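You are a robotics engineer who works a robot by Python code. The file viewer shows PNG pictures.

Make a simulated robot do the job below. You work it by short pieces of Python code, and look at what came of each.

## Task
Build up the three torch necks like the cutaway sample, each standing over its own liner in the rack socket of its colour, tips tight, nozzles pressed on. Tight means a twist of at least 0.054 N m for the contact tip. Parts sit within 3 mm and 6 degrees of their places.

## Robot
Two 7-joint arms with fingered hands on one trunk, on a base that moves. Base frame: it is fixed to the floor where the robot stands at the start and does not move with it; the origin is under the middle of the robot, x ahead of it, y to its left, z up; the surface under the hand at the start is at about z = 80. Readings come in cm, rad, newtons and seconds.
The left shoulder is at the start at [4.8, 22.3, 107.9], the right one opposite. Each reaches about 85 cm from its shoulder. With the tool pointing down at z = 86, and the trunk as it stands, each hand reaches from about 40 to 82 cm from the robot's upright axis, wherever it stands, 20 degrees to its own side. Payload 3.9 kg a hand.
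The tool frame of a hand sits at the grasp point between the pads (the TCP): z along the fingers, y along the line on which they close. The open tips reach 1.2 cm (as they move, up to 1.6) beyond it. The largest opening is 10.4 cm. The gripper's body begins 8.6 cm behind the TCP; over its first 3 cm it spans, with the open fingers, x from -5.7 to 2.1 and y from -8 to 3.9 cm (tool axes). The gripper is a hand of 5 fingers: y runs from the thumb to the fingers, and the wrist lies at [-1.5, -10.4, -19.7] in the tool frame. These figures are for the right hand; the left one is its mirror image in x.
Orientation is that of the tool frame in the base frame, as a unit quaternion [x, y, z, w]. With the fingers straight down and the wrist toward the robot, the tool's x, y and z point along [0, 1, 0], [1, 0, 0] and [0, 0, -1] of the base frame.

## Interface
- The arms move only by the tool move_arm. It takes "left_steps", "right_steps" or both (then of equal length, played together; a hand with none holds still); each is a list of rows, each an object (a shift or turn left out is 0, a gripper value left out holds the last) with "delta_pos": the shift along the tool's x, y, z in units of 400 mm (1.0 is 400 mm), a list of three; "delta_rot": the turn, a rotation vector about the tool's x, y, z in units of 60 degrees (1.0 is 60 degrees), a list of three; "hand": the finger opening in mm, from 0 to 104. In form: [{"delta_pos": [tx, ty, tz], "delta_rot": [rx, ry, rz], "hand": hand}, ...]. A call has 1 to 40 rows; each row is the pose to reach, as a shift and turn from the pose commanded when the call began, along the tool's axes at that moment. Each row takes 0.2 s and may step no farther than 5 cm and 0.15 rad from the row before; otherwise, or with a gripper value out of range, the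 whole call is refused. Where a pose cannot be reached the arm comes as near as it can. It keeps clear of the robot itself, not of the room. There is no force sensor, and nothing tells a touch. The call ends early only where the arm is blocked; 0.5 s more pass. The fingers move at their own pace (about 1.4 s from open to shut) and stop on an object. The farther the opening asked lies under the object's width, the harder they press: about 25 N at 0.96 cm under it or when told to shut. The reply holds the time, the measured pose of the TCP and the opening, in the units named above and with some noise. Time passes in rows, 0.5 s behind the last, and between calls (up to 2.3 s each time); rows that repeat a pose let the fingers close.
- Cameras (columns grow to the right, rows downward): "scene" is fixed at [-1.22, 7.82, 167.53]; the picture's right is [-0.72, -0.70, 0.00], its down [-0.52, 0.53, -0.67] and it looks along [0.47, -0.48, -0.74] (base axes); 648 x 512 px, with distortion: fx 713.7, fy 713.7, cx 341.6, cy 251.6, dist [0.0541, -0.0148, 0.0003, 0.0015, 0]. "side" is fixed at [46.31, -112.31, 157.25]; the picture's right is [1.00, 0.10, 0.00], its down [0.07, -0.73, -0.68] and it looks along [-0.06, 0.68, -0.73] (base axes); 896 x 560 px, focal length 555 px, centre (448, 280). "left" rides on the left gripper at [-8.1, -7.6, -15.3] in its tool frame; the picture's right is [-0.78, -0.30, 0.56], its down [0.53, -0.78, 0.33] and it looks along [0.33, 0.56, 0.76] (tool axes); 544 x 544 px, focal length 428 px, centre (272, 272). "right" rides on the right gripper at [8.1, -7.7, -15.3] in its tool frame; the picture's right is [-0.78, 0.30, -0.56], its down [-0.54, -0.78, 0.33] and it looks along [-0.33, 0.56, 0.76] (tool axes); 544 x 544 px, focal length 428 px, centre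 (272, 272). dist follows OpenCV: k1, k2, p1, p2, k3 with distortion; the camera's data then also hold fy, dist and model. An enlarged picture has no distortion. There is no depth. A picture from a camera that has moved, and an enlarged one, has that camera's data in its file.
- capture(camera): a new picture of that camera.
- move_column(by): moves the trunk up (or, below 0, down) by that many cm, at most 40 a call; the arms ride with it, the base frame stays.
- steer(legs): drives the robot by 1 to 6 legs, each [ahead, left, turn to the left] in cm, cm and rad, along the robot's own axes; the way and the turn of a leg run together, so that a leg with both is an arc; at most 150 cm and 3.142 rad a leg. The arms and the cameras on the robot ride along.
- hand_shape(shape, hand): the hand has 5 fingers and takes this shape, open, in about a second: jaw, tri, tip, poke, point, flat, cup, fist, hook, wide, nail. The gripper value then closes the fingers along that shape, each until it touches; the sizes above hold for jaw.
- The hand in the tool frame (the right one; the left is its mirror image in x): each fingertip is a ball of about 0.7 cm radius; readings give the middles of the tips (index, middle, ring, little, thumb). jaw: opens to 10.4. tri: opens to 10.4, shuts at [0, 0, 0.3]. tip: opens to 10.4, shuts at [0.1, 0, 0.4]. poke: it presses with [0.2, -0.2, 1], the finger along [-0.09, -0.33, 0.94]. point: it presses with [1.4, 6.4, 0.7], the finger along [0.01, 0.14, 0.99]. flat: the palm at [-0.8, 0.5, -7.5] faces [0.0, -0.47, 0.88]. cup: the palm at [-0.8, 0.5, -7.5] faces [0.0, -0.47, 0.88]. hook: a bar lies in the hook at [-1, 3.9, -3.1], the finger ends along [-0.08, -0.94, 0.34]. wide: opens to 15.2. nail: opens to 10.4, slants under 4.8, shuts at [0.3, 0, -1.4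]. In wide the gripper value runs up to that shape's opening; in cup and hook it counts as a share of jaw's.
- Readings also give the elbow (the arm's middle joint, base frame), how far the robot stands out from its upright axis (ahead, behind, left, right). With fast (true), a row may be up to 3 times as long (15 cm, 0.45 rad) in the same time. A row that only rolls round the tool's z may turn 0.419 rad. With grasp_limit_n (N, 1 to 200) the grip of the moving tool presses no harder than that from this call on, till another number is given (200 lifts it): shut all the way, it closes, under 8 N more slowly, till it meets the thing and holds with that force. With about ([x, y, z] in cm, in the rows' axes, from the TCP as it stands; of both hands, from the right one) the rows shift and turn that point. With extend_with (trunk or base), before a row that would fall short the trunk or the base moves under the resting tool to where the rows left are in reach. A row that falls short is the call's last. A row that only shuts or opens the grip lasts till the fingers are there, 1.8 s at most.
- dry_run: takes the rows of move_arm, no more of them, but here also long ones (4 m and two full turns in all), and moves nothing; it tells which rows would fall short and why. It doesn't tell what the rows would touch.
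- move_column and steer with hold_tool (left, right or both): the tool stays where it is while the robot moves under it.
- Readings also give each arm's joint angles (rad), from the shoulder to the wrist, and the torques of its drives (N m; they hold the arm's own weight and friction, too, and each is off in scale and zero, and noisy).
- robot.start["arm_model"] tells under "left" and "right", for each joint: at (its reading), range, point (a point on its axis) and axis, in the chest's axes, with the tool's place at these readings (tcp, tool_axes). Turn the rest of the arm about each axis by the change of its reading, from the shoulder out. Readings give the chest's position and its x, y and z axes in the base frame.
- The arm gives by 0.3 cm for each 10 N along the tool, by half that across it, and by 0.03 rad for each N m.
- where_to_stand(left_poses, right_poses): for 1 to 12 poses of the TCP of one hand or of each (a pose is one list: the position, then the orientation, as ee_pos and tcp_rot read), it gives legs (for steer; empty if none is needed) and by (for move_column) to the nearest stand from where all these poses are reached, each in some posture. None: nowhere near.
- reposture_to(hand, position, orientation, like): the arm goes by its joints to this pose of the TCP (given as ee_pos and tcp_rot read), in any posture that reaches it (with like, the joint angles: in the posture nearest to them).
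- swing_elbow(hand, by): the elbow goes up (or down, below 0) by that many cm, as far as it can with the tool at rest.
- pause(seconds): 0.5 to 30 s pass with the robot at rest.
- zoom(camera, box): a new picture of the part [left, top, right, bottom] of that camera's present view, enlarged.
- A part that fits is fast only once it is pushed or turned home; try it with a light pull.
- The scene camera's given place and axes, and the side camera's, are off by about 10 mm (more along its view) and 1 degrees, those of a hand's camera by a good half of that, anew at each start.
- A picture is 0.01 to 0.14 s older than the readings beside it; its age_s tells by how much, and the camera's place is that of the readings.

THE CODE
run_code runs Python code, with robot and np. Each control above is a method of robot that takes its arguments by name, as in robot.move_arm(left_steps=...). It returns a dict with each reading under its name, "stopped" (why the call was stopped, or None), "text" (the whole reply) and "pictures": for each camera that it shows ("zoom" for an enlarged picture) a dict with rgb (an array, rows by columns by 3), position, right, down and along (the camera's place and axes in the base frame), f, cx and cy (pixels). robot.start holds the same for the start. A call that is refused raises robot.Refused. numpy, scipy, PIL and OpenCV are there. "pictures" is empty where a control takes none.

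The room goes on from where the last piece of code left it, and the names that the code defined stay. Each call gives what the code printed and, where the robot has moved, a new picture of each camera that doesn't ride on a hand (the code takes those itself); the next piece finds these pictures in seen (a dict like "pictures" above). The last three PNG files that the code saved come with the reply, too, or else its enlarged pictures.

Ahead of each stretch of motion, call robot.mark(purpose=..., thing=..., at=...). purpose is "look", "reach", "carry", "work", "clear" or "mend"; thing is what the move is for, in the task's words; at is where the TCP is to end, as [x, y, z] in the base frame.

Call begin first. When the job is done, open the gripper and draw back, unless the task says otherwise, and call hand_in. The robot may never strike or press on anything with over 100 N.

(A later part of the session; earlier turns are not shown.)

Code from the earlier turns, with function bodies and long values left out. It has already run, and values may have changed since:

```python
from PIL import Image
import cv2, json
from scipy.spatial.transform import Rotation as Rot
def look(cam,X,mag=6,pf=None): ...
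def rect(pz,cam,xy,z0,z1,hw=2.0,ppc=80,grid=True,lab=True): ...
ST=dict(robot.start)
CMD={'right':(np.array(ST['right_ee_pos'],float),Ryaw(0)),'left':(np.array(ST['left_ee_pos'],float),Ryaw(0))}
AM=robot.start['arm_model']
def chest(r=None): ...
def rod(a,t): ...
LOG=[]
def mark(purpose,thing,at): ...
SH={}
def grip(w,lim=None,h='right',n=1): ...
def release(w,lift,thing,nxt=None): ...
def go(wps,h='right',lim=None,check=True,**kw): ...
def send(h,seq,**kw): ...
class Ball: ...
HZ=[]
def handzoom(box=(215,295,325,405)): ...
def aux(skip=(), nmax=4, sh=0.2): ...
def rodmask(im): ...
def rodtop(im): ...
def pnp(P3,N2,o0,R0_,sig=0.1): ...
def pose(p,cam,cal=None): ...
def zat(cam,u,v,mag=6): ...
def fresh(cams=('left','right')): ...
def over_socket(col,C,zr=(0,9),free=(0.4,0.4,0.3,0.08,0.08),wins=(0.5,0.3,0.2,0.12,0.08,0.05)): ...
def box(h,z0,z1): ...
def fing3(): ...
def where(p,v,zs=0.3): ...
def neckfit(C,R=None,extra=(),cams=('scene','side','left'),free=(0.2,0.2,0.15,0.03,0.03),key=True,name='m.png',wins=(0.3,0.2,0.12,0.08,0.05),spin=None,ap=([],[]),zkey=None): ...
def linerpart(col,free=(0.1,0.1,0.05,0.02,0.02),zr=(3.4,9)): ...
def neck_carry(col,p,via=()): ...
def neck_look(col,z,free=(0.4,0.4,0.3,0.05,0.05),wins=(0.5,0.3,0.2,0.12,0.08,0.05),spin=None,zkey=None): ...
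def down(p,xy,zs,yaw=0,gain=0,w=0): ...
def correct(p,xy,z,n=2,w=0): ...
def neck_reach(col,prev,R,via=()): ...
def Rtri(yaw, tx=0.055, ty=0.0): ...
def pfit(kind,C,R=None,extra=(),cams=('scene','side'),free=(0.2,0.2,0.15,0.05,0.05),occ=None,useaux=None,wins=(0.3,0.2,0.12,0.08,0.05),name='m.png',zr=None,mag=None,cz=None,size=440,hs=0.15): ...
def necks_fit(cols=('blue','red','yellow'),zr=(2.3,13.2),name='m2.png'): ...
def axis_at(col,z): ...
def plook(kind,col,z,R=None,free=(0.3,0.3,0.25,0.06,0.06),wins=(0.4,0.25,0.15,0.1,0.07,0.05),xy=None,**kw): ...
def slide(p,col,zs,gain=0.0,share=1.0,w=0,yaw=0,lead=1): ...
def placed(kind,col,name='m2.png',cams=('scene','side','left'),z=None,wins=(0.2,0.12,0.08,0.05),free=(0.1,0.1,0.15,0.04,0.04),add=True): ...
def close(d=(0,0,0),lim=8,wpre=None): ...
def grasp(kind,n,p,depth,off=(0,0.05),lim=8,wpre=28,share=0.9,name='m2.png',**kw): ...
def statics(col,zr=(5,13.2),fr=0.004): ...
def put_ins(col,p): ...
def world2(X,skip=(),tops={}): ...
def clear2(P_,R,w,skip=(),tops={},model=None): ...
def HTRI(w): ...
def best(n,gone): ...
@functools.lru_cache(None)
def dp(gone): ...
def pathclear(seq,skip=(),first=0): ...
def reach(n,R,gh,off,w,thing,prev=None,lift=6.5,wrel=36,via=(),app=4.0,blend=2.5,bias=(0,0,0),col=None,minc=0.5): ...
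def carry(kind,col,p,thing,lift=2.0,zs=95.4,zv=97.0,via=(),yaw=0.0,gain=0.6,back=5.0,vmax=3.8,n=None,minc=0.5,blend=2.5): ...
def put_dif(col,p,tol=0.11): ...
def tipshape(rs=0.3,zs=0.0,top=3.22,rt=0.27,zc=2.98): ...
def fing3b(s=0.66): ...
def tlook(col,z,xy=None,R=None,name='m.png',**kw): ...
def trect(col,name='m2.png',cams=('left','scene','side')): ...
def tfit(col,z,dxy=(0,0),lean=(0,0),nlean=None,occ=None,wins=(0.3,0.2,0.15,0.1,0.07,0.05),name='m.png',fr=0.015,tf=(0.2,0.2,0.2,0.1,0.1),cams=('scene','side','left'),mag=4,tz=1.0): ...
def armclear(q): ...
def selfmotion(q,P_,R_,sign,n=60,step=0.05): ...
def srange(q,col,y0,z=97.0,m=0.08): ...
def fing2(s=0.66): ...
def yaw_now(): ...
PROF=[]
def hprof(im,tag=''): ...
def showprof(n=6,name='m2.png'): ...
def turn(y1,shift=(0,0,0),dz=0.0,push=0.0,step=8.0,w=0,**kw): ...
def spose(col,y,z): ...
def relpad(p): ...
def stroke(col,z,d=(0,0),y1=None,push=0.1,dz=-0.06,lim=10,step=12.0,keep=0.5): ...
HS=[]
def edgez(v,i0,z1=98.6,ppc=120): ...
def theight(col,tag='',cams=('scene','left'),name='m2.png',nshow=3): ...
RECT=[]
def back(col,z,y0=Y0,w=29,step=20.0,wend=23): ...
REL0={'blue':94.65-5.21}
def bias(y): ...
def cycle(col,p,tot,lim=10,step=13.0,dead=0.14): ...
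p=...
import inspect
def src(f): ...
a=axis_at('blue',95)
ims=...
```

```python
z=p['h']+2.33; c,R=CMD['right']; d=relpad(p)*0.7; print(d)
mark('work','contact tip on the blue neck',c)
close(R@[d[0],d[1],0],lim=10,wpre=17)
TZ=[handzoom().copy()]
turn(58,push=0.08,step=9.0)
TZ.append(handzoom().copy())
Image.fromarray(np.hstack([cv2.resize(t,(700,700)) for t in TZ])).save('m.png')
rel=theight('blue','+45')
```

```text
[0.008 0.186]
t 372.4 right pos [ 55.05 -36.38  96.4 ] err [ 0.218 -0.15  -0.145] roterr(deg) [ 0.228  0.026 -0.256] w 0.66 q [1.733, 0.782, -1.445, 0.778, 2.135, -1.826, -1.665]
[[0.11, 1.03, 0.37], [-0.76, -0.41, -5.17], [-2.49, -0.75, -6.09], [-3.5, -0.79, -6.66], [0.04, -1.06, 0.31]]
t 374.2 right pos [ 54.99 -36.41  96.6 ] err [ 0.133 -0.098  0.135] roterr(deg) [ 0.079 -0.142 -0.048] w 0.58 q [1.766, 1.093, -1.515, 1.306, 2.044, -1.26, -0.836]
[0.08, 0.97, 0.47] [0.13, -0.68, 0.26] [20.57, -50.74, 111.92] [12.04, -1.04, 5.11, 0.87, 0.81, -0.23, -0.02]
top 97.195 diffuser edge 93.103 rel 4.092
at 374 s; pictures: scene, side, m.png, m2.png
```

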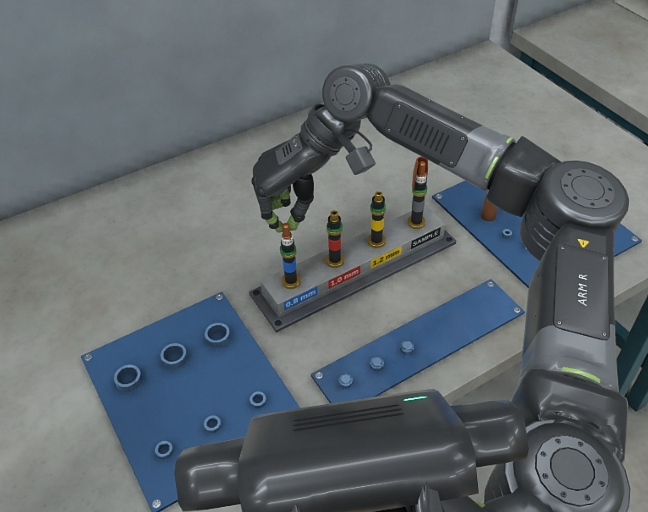

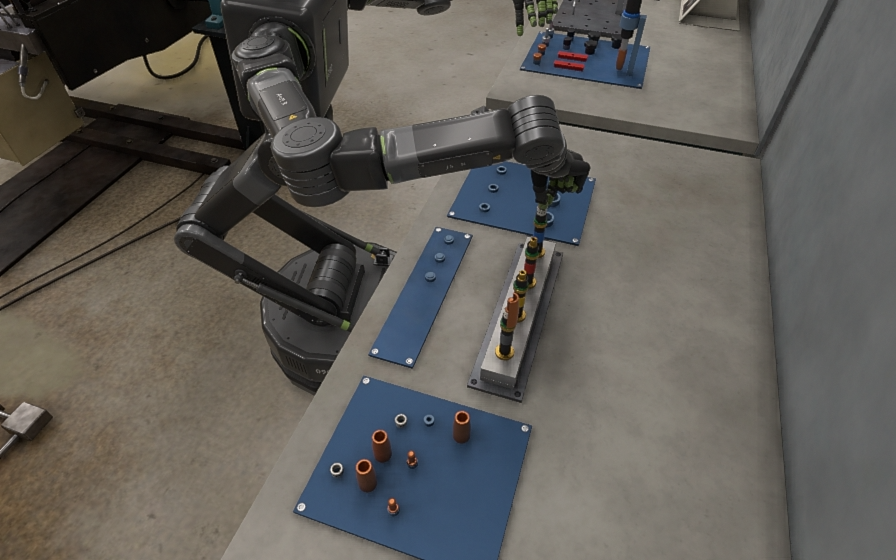

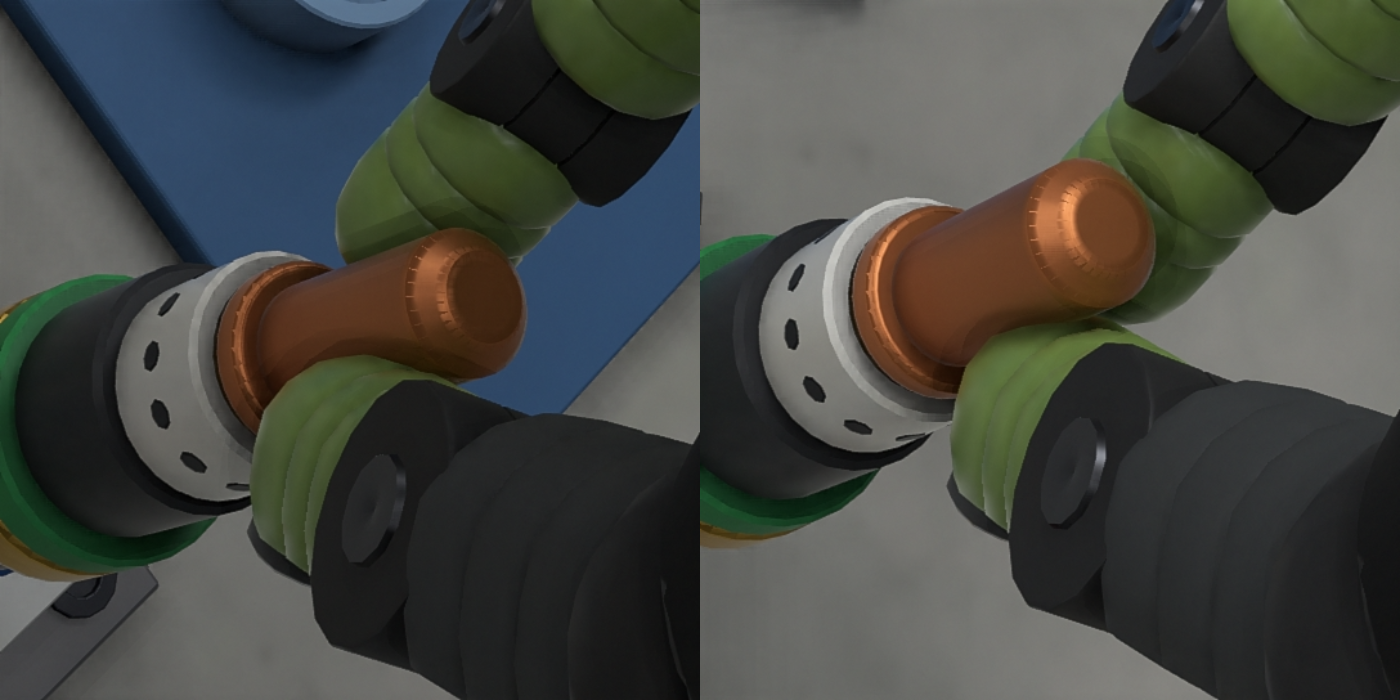

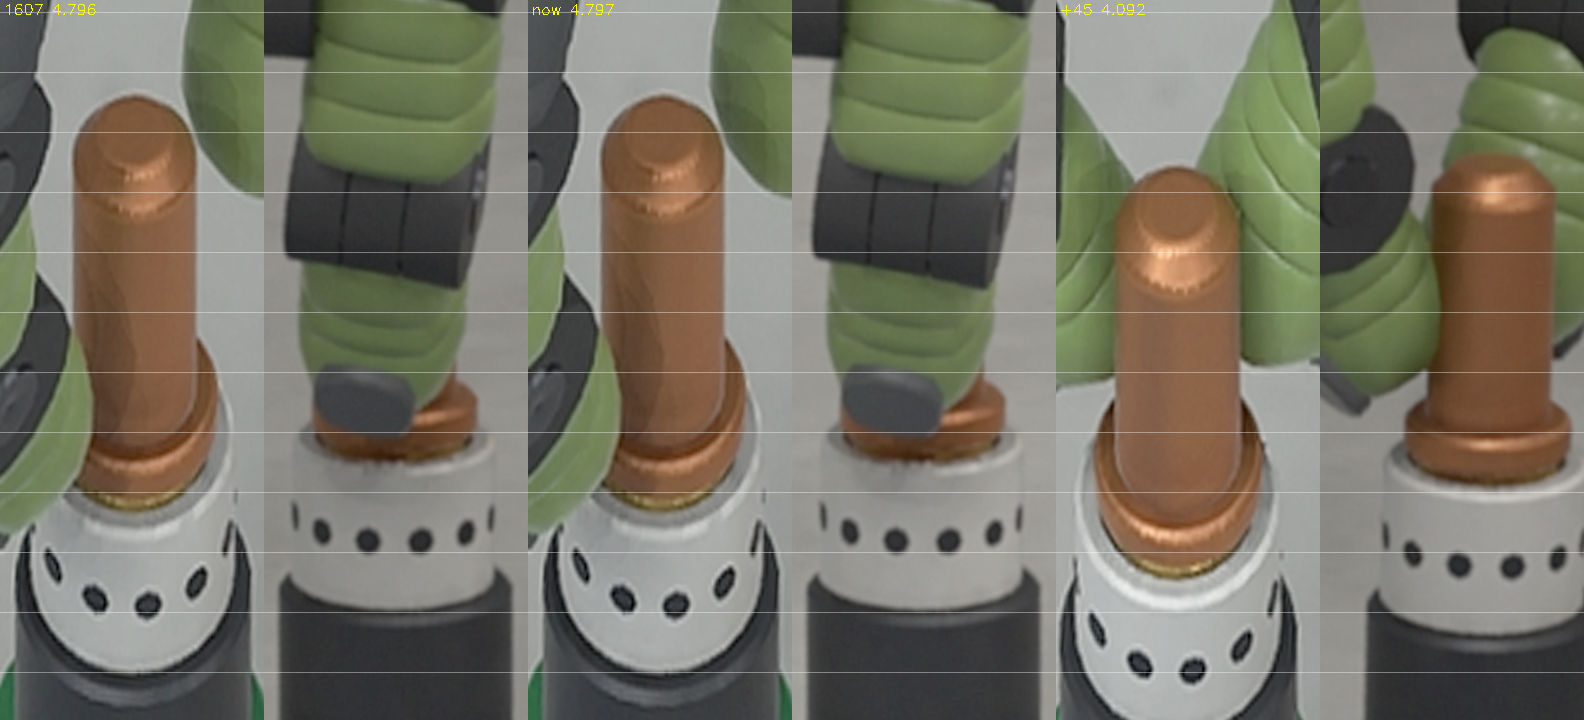

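```python
c,R=CMD['right']; c2=spose('blue',58,z)[0]; print((c2-c).round(3), (R.T@(c2-c)).round(3))
send('right',[(c2,R,21),(c2,R,21)]); fresh()
rel=theight('blue','+45 open'); h=rel+REL0['blue']
p=tfit('blue',h,occ=fing2(),fr=0.003,wins=(0.3,0.2,0.15,0.1,0.07,0.05),tf=(0.03,0.03,0.02,0.01,0.01)); print(h,p['pad'])
Image.fromarray(cv2.resize(handzoom(),(700,700))).save('m3.png')
```

```text
[ 0.068 -0.124  0.101] [-0.124 -0.069 -0.101]
t 375.3 right pos [ 54.92 -36.53  96.52] err [-0.006 -0.094 -0.046] roterr(deg) [ 0.11  -0.032 -0.048] w 1.95 q [1.765, 1.093, -1.513, 1.304, 2.046, -1.264, -0.838]
top 97.764 diffuser edge 92.985 rel 4.780
tip C [ 54.73  -36.309  94.255] lean(deg) [0.25 0.08] yaw -0.0 sd [0.012 0.013 0.009 0.005 0.005]
neck C [ 54.717 -36.283  82.006] lean(deg) [ 0.09 -0.08] yaw 0.0 sd [0. 0.]
    ri0:87/112 ri1:158/227 ri2:76/101 ri3:63/95 ri4:83/96 sc0:73/115 sc1:225/262 sc2:79/104 sc3:75/110 sc4:93/108 si0:40/78 si1:182/254 si2:79/106 si3:72/109 si4:52/66 le0:67/105 le1:203/264 le2:80/107 le3:92/110 le4:88/104 {'left': [-0.06, 0.04, 0.1], 'right': [-0.02, -0.09, -0.14]} sd [0.018 0.068 0.024 0.024 0.006 0.043]
axis at pads [0.3  0.17] axis [-0.002  0.005 -1.   ] base depth 2.12 true-cmd [-0.02 -0.18 -0.19]
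neck top pushed [-0.024  0.035  0.001] tip in neck [-0.006 -0.009] h 94.254 rel lean [0.2 0.2]
94.21976590494113 [0.304 0.173 0.3  ]
at 375 s; pictures: scene, side, m2.png, m.png, m3.png
```

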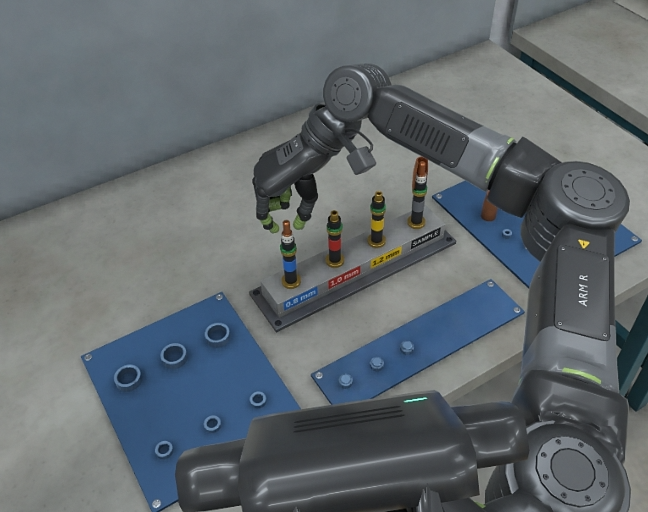

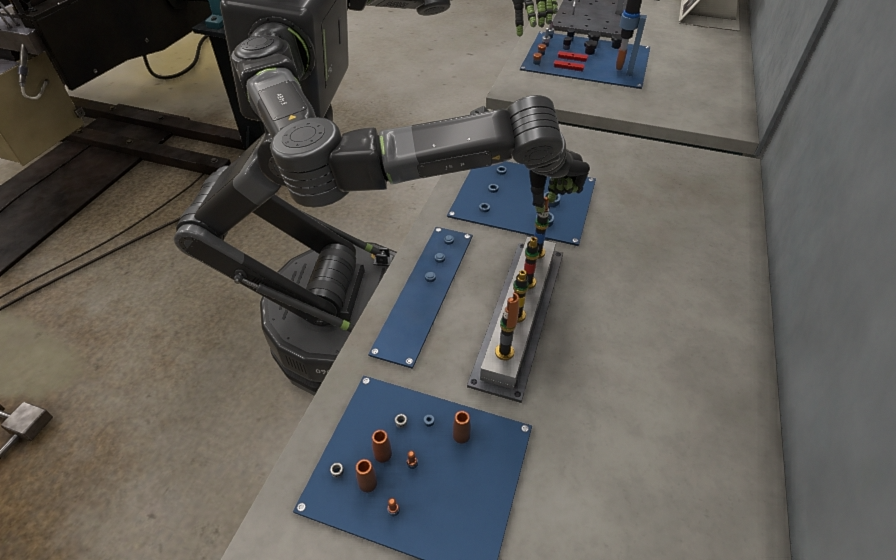

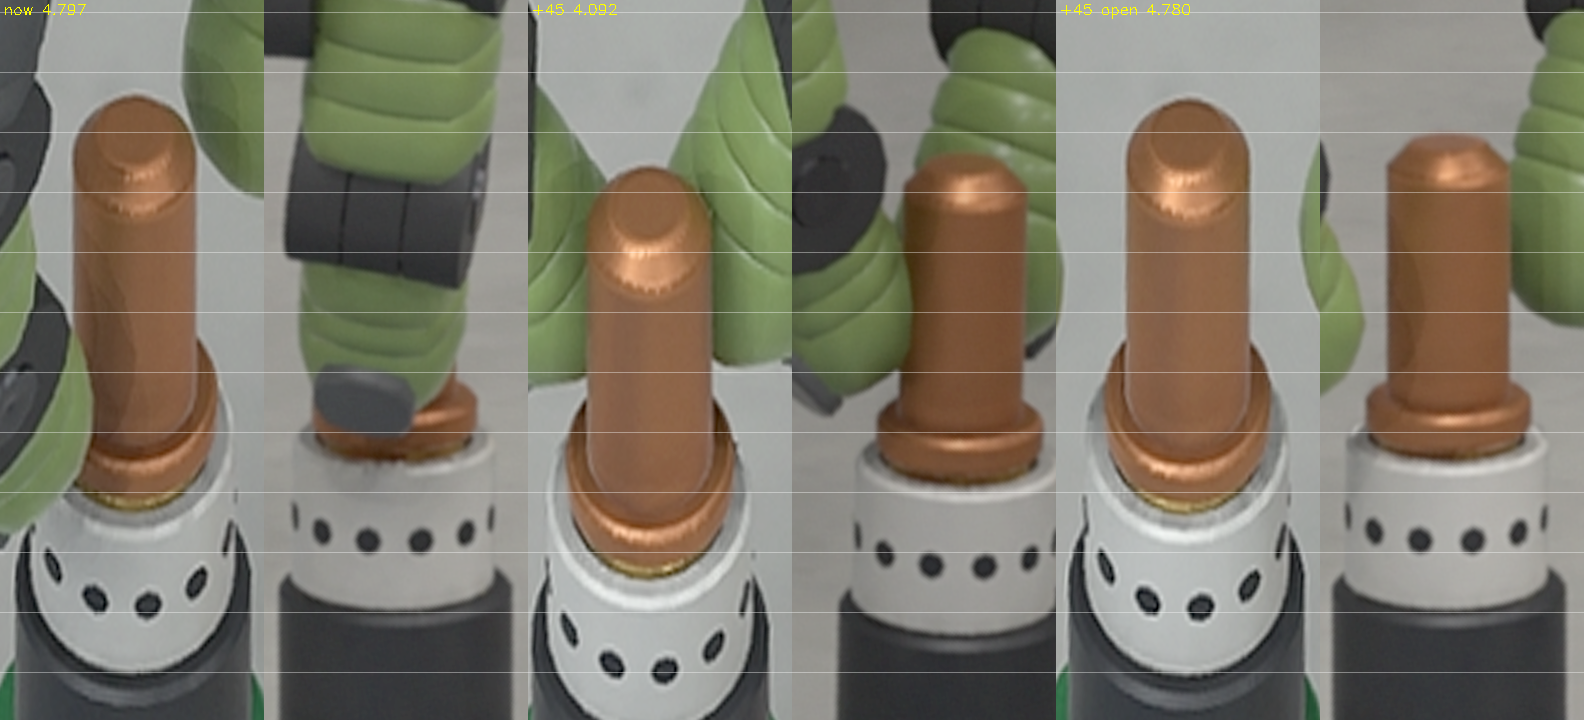

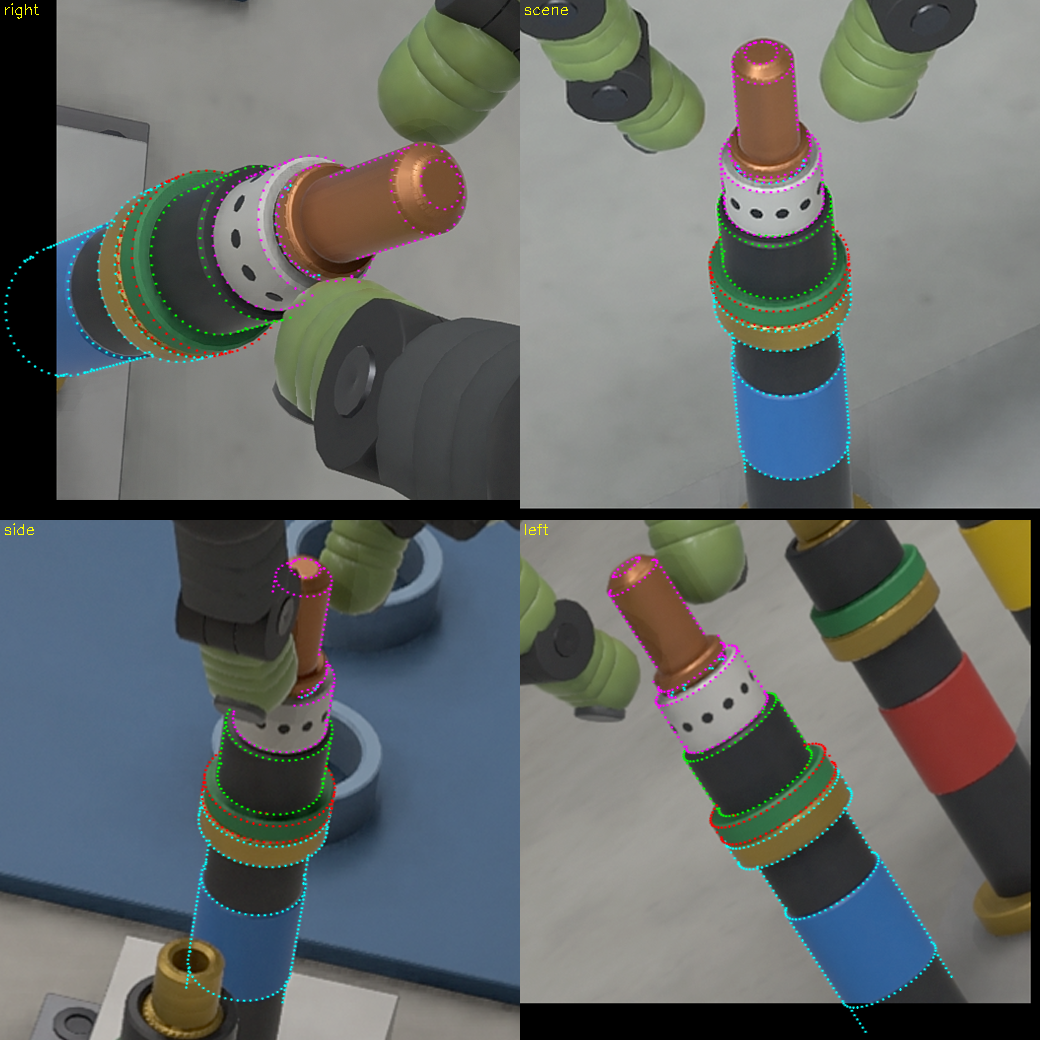

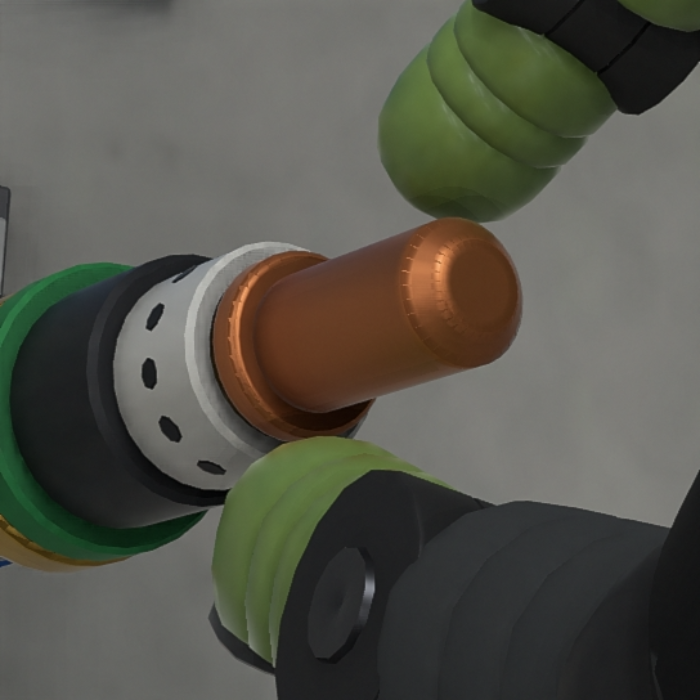

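```python
c,R=CMD['right']; d=np.array([0.33,0.07,0])
close(R@d,lim=20,wpre=17)
TZ.append(handzoom().copy())
p2=tfit('blue',94.24,occ=fing2(),fr=0.02,wins=(0.3,0.2,0.15,0.1,0.07,0.05),tf=(0.1,0.1,0.02,0.02,0.02)); print(p2['pad'])
Image.fromarray(np.hstack([cv2.resize(t,(700,700)) for t in (TZ[0],TZ[-1])])).save('m3.png')
```

```text
t 377.7 right pos [ 54.62 -36.11  96.6 ] err [-0.063  0.092  0.034] roterr(deg) [ 0.11  -0.032 -0.048] w 0.93 q [1.766, 1.1, -1.511, 1.326, 2.04, -1.258, -0.822]
[[0.1, 1.11, 0.29], [-0.77, -0.14, -5.87], [-2.47, -0.56, -6.5], [-3.51, -0.58, -7.01], [-0.01, -0.86, 0.19]]
tip C [ 54.864 -36.325  94.249] lean(deg) [-0.76  0.77] yaw 0.0 sd [0.017 0.022 0.009 0.007 0.009]
neck C [ 54.726 -36.327  82.026] lean(deg) [0.35 0.88] yaw -0.0 sd [0.009 0.01  0.004 0.001 0.001]
    ri0:45/79 ri1:159/230 ri2:81/101 ri3:57/97 ri4:67/83 sc0:34/77 sc1:226/269 sc2:79/104 sc3:78/108 sc4:90/100 si0:37/77 si1:180/249 si2:86/116 si3:70/116 si4:59/89 le0:44/68 le1:205/265 le2:77/106 le3:94/110 le4:89/106 {'left': [-0.05, 0.04, 0.09], 'right': [-0.07, -0.1, 0.01]} sd [0.018 0.068 0.024 0.027 0.007 0.048]
axis at pads [-0.29  0.08] axis [ 0.019  0.006 -1.   ] base depth 2.36 true-cmd [-0.14 -0.01  0.04]
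neck top pushed [0.044 0.21  0.019] tip in neck [ 0.063 -0.186] h 94.227 rel lean [-1.1 -0.1]
[-0.292  0.08   0.3  ]
at 378 s; pictures: scene, side, m.png, m3.png
```

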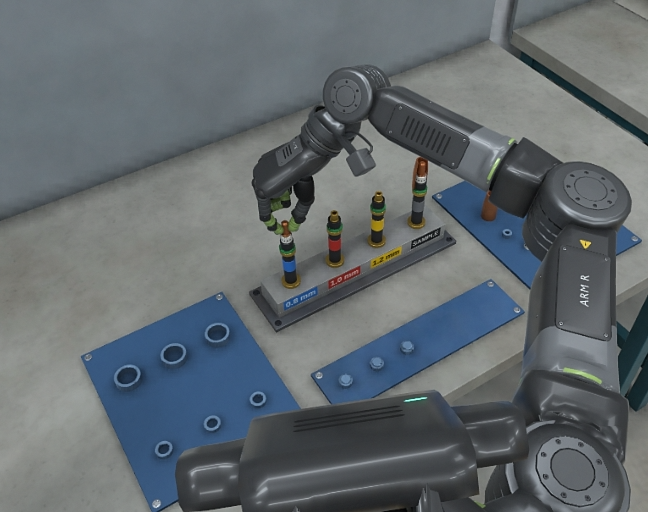

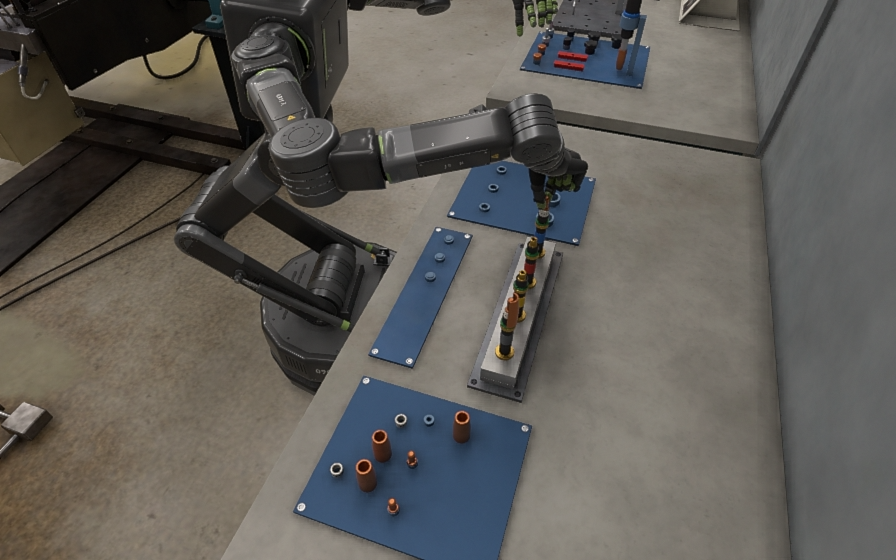

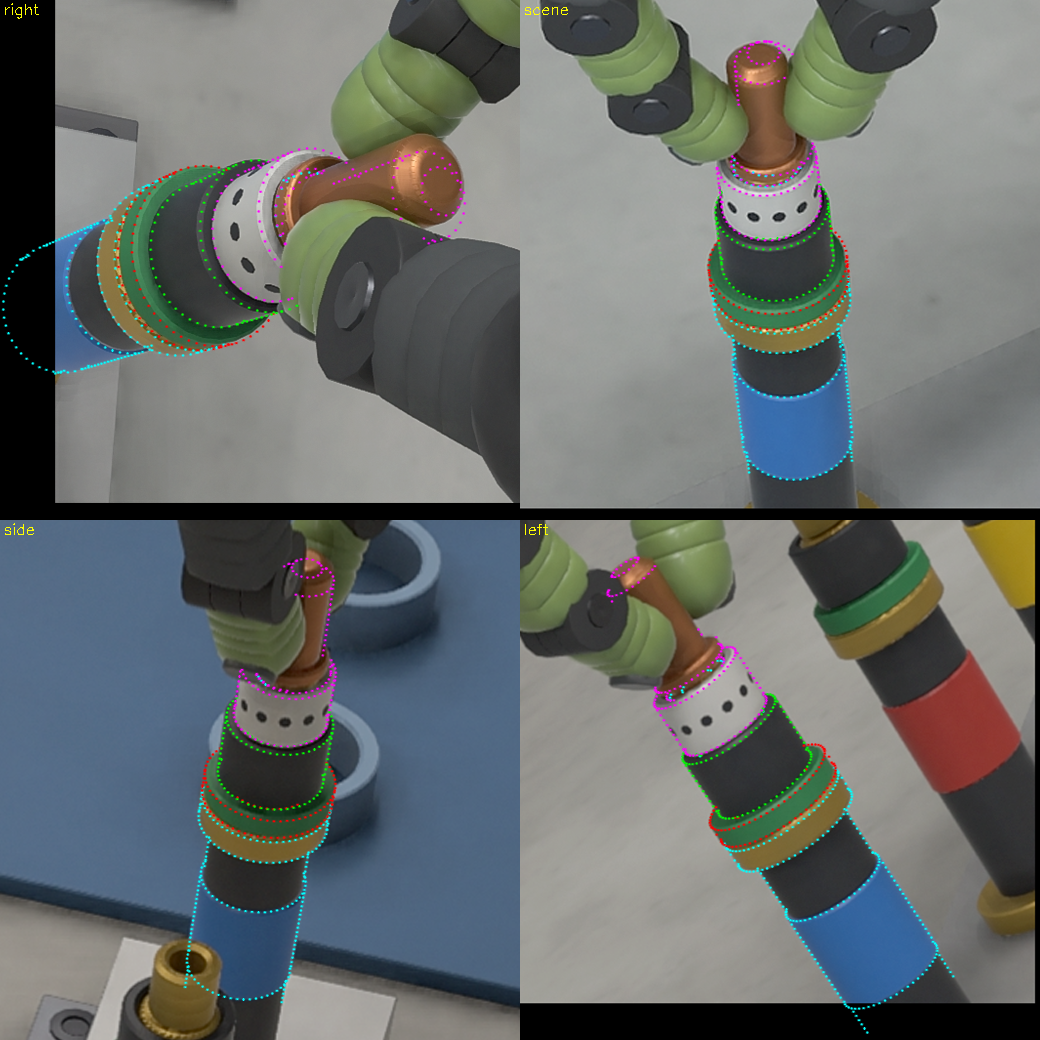

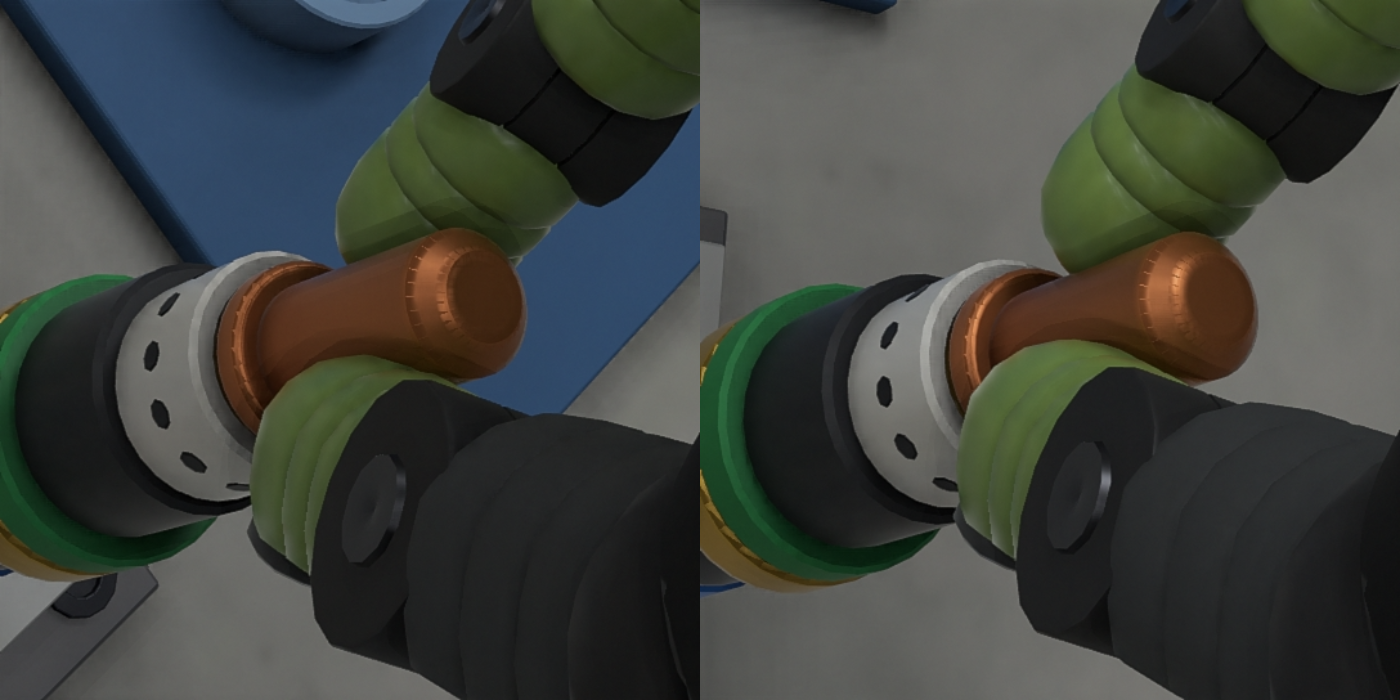

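```python
turn(28,push=0.05,step=6.0)
TZ.append(handzoom().copy())
Image.fromarray(np.hstack([cv2.resize(t,(700,700)) for t in TZ[-2:]])).save('m3.png')
rel=theight('blue','+30 firm')
```

```text
t 379.5 right pos [ 54.55 -36.22  96.82] err [-0.113  0.036  0.304] roterr(deg) [ 0.019 -0.413 -0.163] w 0.78 q [1.812, 1.204, -1.562, 1.599, 1.682, -1.054, -0.101]
[0.19, 0.62, 0.19] [0.32, -0.27, 0.17] [17.56, -52.44, 112.25] [12.26, -1.08, 6.75, -0.11, -0.14, 0.69, -0.15]
top 98.450 diffuser edge 92.631 rel 5.819
at 380 s; pictures: scene, side, m3.png, m2.png
```

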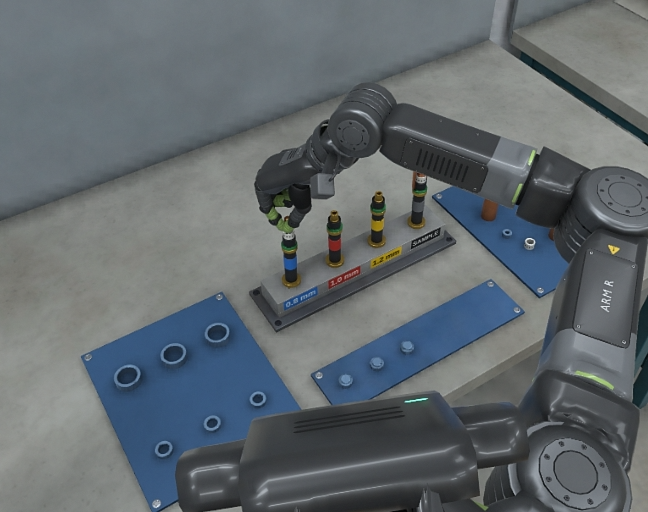

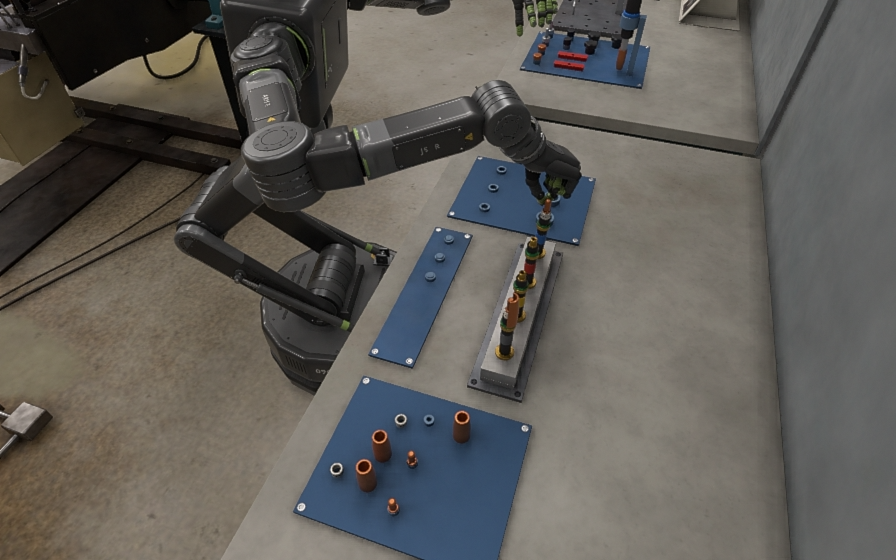

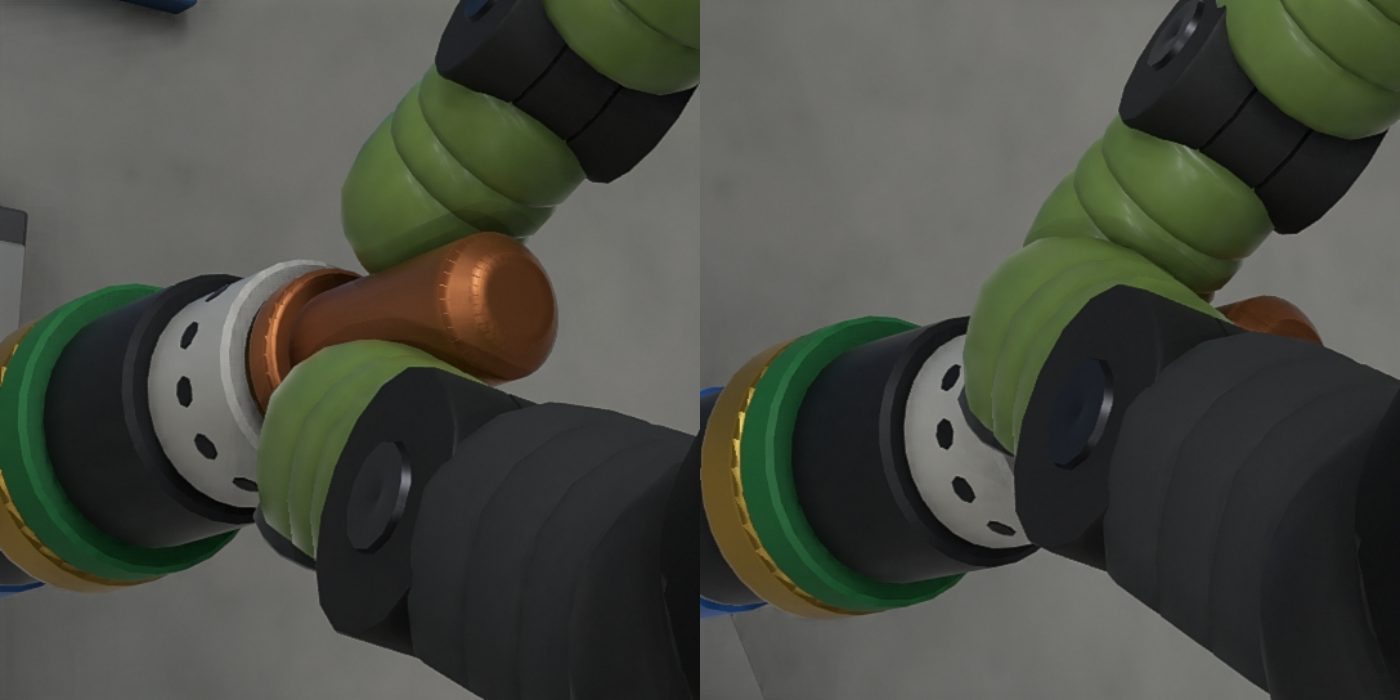

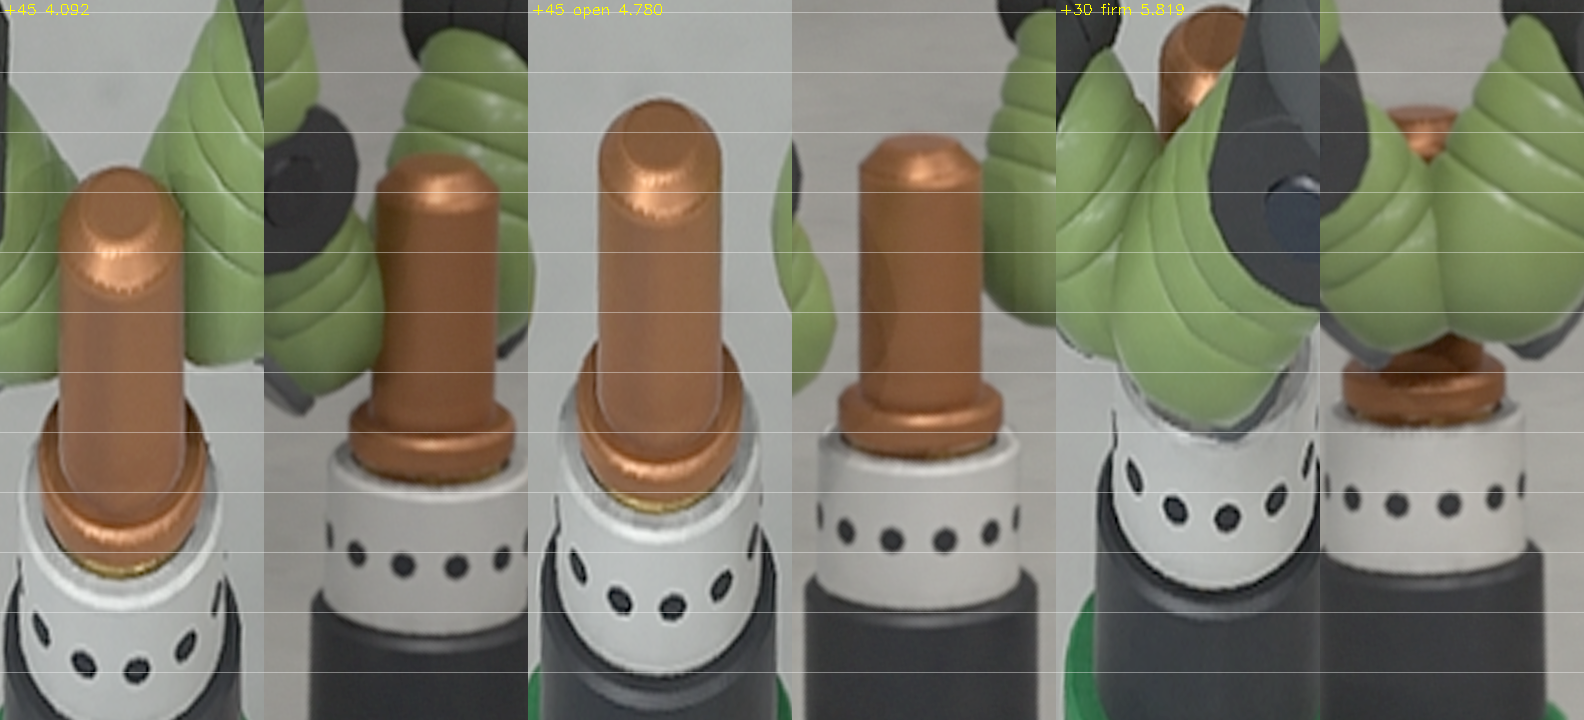

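```python
def links(q,L):
    m=AM['right']; R=np.eye(3);t=np.zeros(3); ax=[];pt=[];Rs=[]
    cp=np.array(L['chest position']); cR=np.array(L['chest axes']).T
    for i in range(7):
        a=np.array(m['axis'][i]);a=a/np.linalg.norm(a);p_=np.array(m['point'][i])
        ax.append(cR@R@a);pt.append(cR@(R@p_+t)+cp)
        Ri=rod(a,q[i]-m['at'][i]); t=t+R@(p_-Ri@p_); R=R@Ri; Rs.append(cR@R)
    P_=cR@(R@np.array(m['tcp'])+t)+cp
    return np.array(ax),np.array(pt)/100,Rs,P_/100
def greg(L):
    q=L['right_joint angles']; ax,pt,Rs,P_=links(q,L); g=np.array([0,0,9.81]); Y=np.zeros((7,28))
    for j in range(7):
        u=np.cross(g,ax[j])
        for i in range(j,7):
            Y[j,4*i]=u@(pt[i]-pt[j]); Y[j,4*i+1:4*i+4]=u@Rs[i]*0.1
    J=np.vstack([np.cross(ax,P_-pt).T,ax.T]); return Y,J
LL=[L for L in LOG if 'right_joint torques' in L and 'chest position' in L]
Q_=np.array([L['right_joint angles'] for L in LL]); TQ=np.array([L['right_joint torques'] for L in LL]); tt=np.array([L['time_s'] for L in LL])
print(len(LL),tt[0],tt[-1]); print(chest()[1].round(3))
dq=np.vstack([np.zeros(7),np.diff(Q_,axis=0)]); SG=np.zeros_like(dq)
for i in range(1,len(LL)): SG[i]=np.clip(SG[i-1]+dq[i]/0.01,-1,1)
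YJ=[greg(L) for L in LL]
A_=np.vstack([np.hstack([Y,np.eye(7),np.diag(s)]) for (Y,J),s in zip(YJ,SG)]); b_=TQ.ravel(); w=np.ones(len(b_))
sd=np.array([1,1,.5,.5,.2,.2,.1])
for it in range(8):
    W_=w/np.tile(sd,len(LL)); x=np.linalg.solve((A_*W_[:,None]).T@(A_*W_[:,None])+1e-3*np.eye(A_.shape[1]),(A_*W_[:,None]).T@(b_*W_))
    r=(b_-A_@x).reshape(-1,7); sd=1.48*np.median(abs(r),0); w=1/np.sqrt(1+(r/sd/2)**2).ravel()
print('sd',sd.round(3),'off',x[28:35].round(2),'fric',x[35:].round(2))
def wrench(i,full=False):
    J=YJ[i][1]; Jw=(J[:3] if not full else J).T/sd[:,None]; f_=np.linalg.lstsq(Jw,r[i]/sd,rcond=None)[0]; cov=np.linalg.inv(Jw.T@Jw)
    return -f_,np.sqrt(np.diag(cov))
for i in range(len(LL)-22,len(LL)):
    f_,s_=wrench(i); Rt_=Rot.from_quat(LL[i]['right_tcp_rot']).as_matrix()
    print(tt[i],'w',LL[i]['right_width'],'F on hand tool',(Rt_.T@f_).round(1),'sd',s_.round(1),'res',r[i].round(2))
```

```text
170 3.3 379.5
[[ 0.995 -0.     0.104]
 [ 0.     1.    -0.   ]
 [-0.104  0.     0.995]]
sd [0.576 0.496 0.28  0.231 0.112 0.082 0.038] off [-0.07  0.02 -0.5   0.41 -0.    0.09 -0.12] fric [-0.06 -0.08 -0.02 -0.05  0.01  0.01 -0.01]
299.6 w 2.23 F on hand tool [-0.1 -0.6 -0.9] sd [0.4 0.5 0.7] res [ 0.55 -0.28 -0.66  0.25  0.01  0.03  0.03]
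305.9 w 0.69 F on hand tool [ 0.6  1.1 -2.6] sd [0.4 0.4 0.7] res [-1.67  0.83 -0.45  0.62  0.58  0.05 -0.  ]
310.4 w 2.11 F on hand tool [ 0.2 -0.6 -0.3] sd [0.4 0.5 0.7] res [ 0.73 -0.73 -0.37  0.1   0.06  0.07  0.04]
315.1 w 0.67 F on hand tool [ 0.3  0.2 -0.7] sd [0.4 0.4 0.7] res [-0.45 -0.03 -0.06 -0.29  0.2   0.   -0.05]
319.1 w 2.32 F on hand tool [-0.   0.1 -0. ] sd [0.4 0.5 0.7] res [ 0.73 -0.26 -0.33 -0.02 -0.   -0.07 -0.08]
324.5 w 0.57 F on hand tool [-0.6 -1.1 -2.4] sd [0.4 0.4 0.7] res [-0.91  1.04 -0.58 -0.34  0.08  0.13  0.01]
328.4 w 2.28 F on hand tool [-0.1 -0.3 -0.1] sd [0.4 0.5 0.7] res [ 1.03 -0.57 -0.54  0.05  0.05 -0.01  0.03]
332.9 w 1.17 F on hand tool [ 0.4 -0.  -0.5] sd [0.4 0.4 0.7] res [-0.34  0.27 -0.09 -0.18  0.15 -0.05 -0.03]
336.8 w 2.52 F on hand tool [-0.1 -0.9 -1.1] sd [0.4 0.5 0.7] res [ 0.09 -0.32 -0.68  0.17  0.15 -0.03 -0.03]
341.6 w 0.48 F on hand tool [-0.4 -0.   0.1] sd [0.4 0.4 0.7] res [ 0.36  0.84  0.13  0.17 -0.08  0.13 -0.01]
345.7 w 2.35 F on hand tool [-0.3  0.2 -0.1] sd [0.4 0.5 0.7] res [ 0.75 -0.21 -0.58 -0.16 -0.02 -0.03  0.05]
350.2 w 1.13 F on hand tool [ 0.2 -0.1  0.2] sd [0.4 0.4 0.7] res [-0.22  0.38  0.06  0.22 -0.11 -0.03 -0.05]
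354.2 w 2.25 F on hand tool [ 0.  -0.4  0.4] sd [0.4 0.5 0.7] res [-0.03 -0.2  -0.02 -0.19  0.24 -0.04 -0.04]
358.8 w 0.97 F on hand tool [ 0.2 -0.4 -1.5] sd [0.4 0.4 0.7] res [-1.2  -0.08 -0.55  0.16  0.   -0.07 -0.  ]
362.6 w 2.41 F on hand tool [-0.1 -0.2 -1.1] sd [0.4 0.5 0.7] res [ 0.22 -0.55 -0.7  -0.09 -0.05  0.03  0.04]
367.1 w 0.02 F on hand tool [-2.4  1.  -0.5] sd [0.4 0.4 0.7] res [ 0.11 -1.22  0.29  0.11  0.    0.61  0.02]
370.7 w 2.42 F on hand tool [-0.2 -0.5 -0.8] sd [0.4 0.5 0.7] res [ 0.57  0.12 -0.72  0.29  0.02  0.03  0.05]
372.4 w 0.66 F on hand tool [-0.  -0.1  0.3] sd [0.4 0.5 0.7] res [ 0.47  0.29 -0.15  0.08  0.12 -0.02 -0.02]
374.2 w 0.58 F on hand tool [-3.1  0.9 -2.1] sd [0.4 0.5 0.7] res [-1.02 -0.06 -1.33  0.62  0.19 -0.75  0.1 ]
375.3 w 1.95 F on hand tool [-0.1 -0.1  0.1] sd [0.4 0.5 0.7] res [ 0.52 -0.21 -0.15 -0.06  0.07  0.   -0.  ]
377.7 w 0.93 F on hand tool [-0.3 -0.   1.6] sd [0.4 0.5 0.6] res [1.43 0.56 0.28 0.19 0.16 0.11 0.07]
379.5 w 0.78 F on hand tool [0.6 0.7 0.5] sd [0.6 0.4 0.7] res [ 0.54  0.44  0.03 -0.18 -0.16 -0.08 -0.03]
at 380 s; pictures: none, as the robot has not moved
```

```python
for i in range(3):
    r_=robot.capture(camera='right'); print({k:v for k,v in r_.items() if k!='pictures'})
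r_=robot.dry_run(right_steps=[{'delta_pos':[0,0,0]}]); print({k:v for k,v in r_.items() if k!='pictures'})
print(r[-1],r[-2],r[-3])
print(np.round(YJ[-1][1].T,3))
```

```text
{'stopped': None, 'text': 'taken', 'taken': ''}
{'stopped': None, 'text': 'taken', 'taken': ''}
{'stopped': None, 'text': 'taken', 'taken': ''}
{'stopped': None, 'text': 'every row is in reach\nright fingertips at the last pose, as now bent (base frame): [[55.0, -35.8, 96.3], [54.8, -37.1, 102.4], [55.4, -38.7, 103.1], [55.7, -39.7, 103.6], [54.2, -36.1, 96.4]]', 'every row is in reach': '', 'right fingertips at the last pose, as now bent (base frame)': [[55.0, -35.8, 96.3], [54.8, -37.1, 102.4], [55.4, -38.7, 103.1], [55.7, -39.7, 103.6], [54.2, -36.1, 96.4]]}
[ 0.536  0.436  0.029 -0.18  -0.16  -0.08  -0.031] [1.43  0.556 0.279 0.185 0.163 0.107 0.069] [ 0.524 -0.214 -0.153 -0.056  0.069  0.001 -0.003]
[[ 0.136  0.001  0.506 -0.    -1.     0.002]
 [-0.137 -0.483 -0.018  0.137 -0.002 -0.991]
 [ 0.133  0.074  0.423  0.355 -0.933  0.051]
 [-0.158  0.345 -0.023 -0.145 -0.001  0.989]
 [-0.084  0.191  0.023  0.913  0.385  0.134]
 [ 0.184  0.073  0.104  0.395 -0.917 -0.055]
 [-0.006  0.037  0.009  0.54   0.28  -0.794]]
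at 380 s; pictures: scene, side
```

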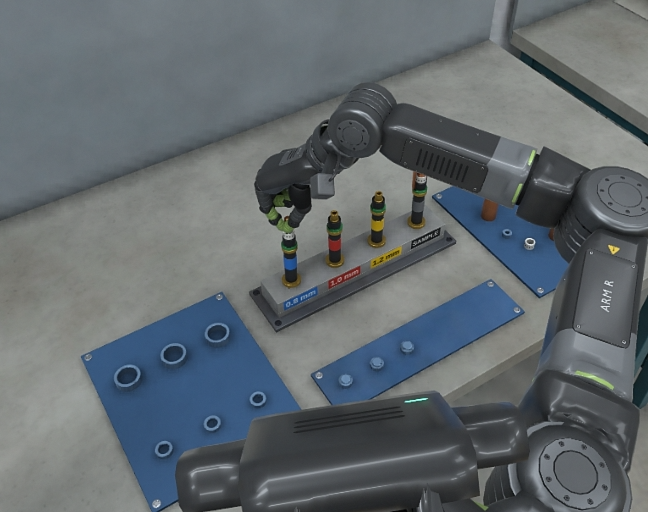

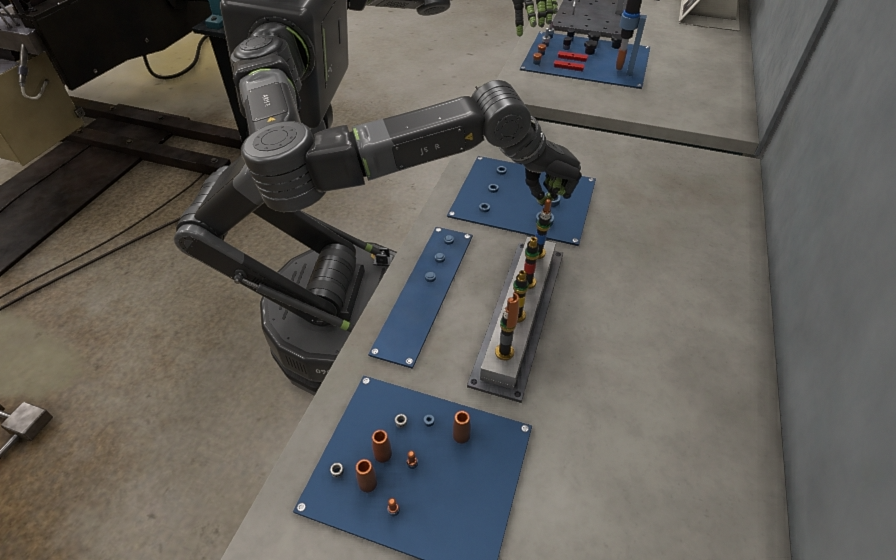

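```python
mark('mend','contact tip on the blue neck',CMD['right'][0])
c,R=CMD['right']; c2=c+R@[-0.15,0,0]+[0,0,0.05]
send('right',[(c2,R,19),(c2,R,19)]); fresh()
TZ.append(handzoom().copy())
p=tfit('blue',94.24,occ=fing2(),fr=0.003,wins=(0.3,0.2,0.15,0.1,0.07,0.05),tf=(0.03,0.03,0.02,0.01,0.01)); print(p['pad'])
Image.fromarray(np.hstack([cv2.resize(t,(700,700)) for t in TZ[-2:]])).save('m3.png')
print(ST['right_joint torques'],ST['right_fingertips'])
```

```text
t 380.4 right pos [ 54.72 -36.33  96.6 ] err [-0.013  0.058  0.034] roterr(deg) [ 0.019 -0.413 -0.163] w 1.95 q [1.812, 1.203, -1.562, 1.593, 1.684, -1.056, -0.106]
tip C [ 54.739 -36.347  94.278] lean(deg) [ 0.22 -0.21] yaw 0.0 sd [0.011 0.013 0.009 0.005 0.006]
neck C [ 54.717 -36.283  82.006] lean(deg) [ 0.15 -0.41] yaw 0.0 sd [0. 0.]
    ri0:79/107 ri1:147/224 ri2:84/96 ri3:54/85 ri4:62/78 sc0:72/115 sc1:221/261 sc2:89/104 sc3:76/110 sc4:65/108 si0:69/110 si1:175/273 si2:68/106 si3:86/111 si4:83/110 le0:81/105 le1:198/264 le2:85/107 le3:89/110 le4:92/106 {'left': [-0.07, 0.04, 0.11], 'right': [0.01, -0.08, -0.11]} sd [0.018 0.069 0.024 0.025 0.009 0.045]
axis at pads [0.04 0.03] axis [-0.008  0.008 -1.   ] base depth 2.21 true-cmd [-0.   -0.02 -0.08]
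neck top pushed [-0.01  -0.039  0.001] tip in neck [-0.01   0.024] h 94.277 rel lean [0.1 0.2]
[0.04  0.034 0.3  ]
[12.61, -1.87, 6.67, 0.06, 0.08, 0.63, -0.18] [[0.07, 1.69, 0.4], [-0.74, -0.24, -4.64], [-2.56, -0.75, -5.55], [-3.61, -0.76, -6.23], [0.04, -1.76, 0.31]]
at 380 s; pictures: scene, side, m.png, m3.png
```

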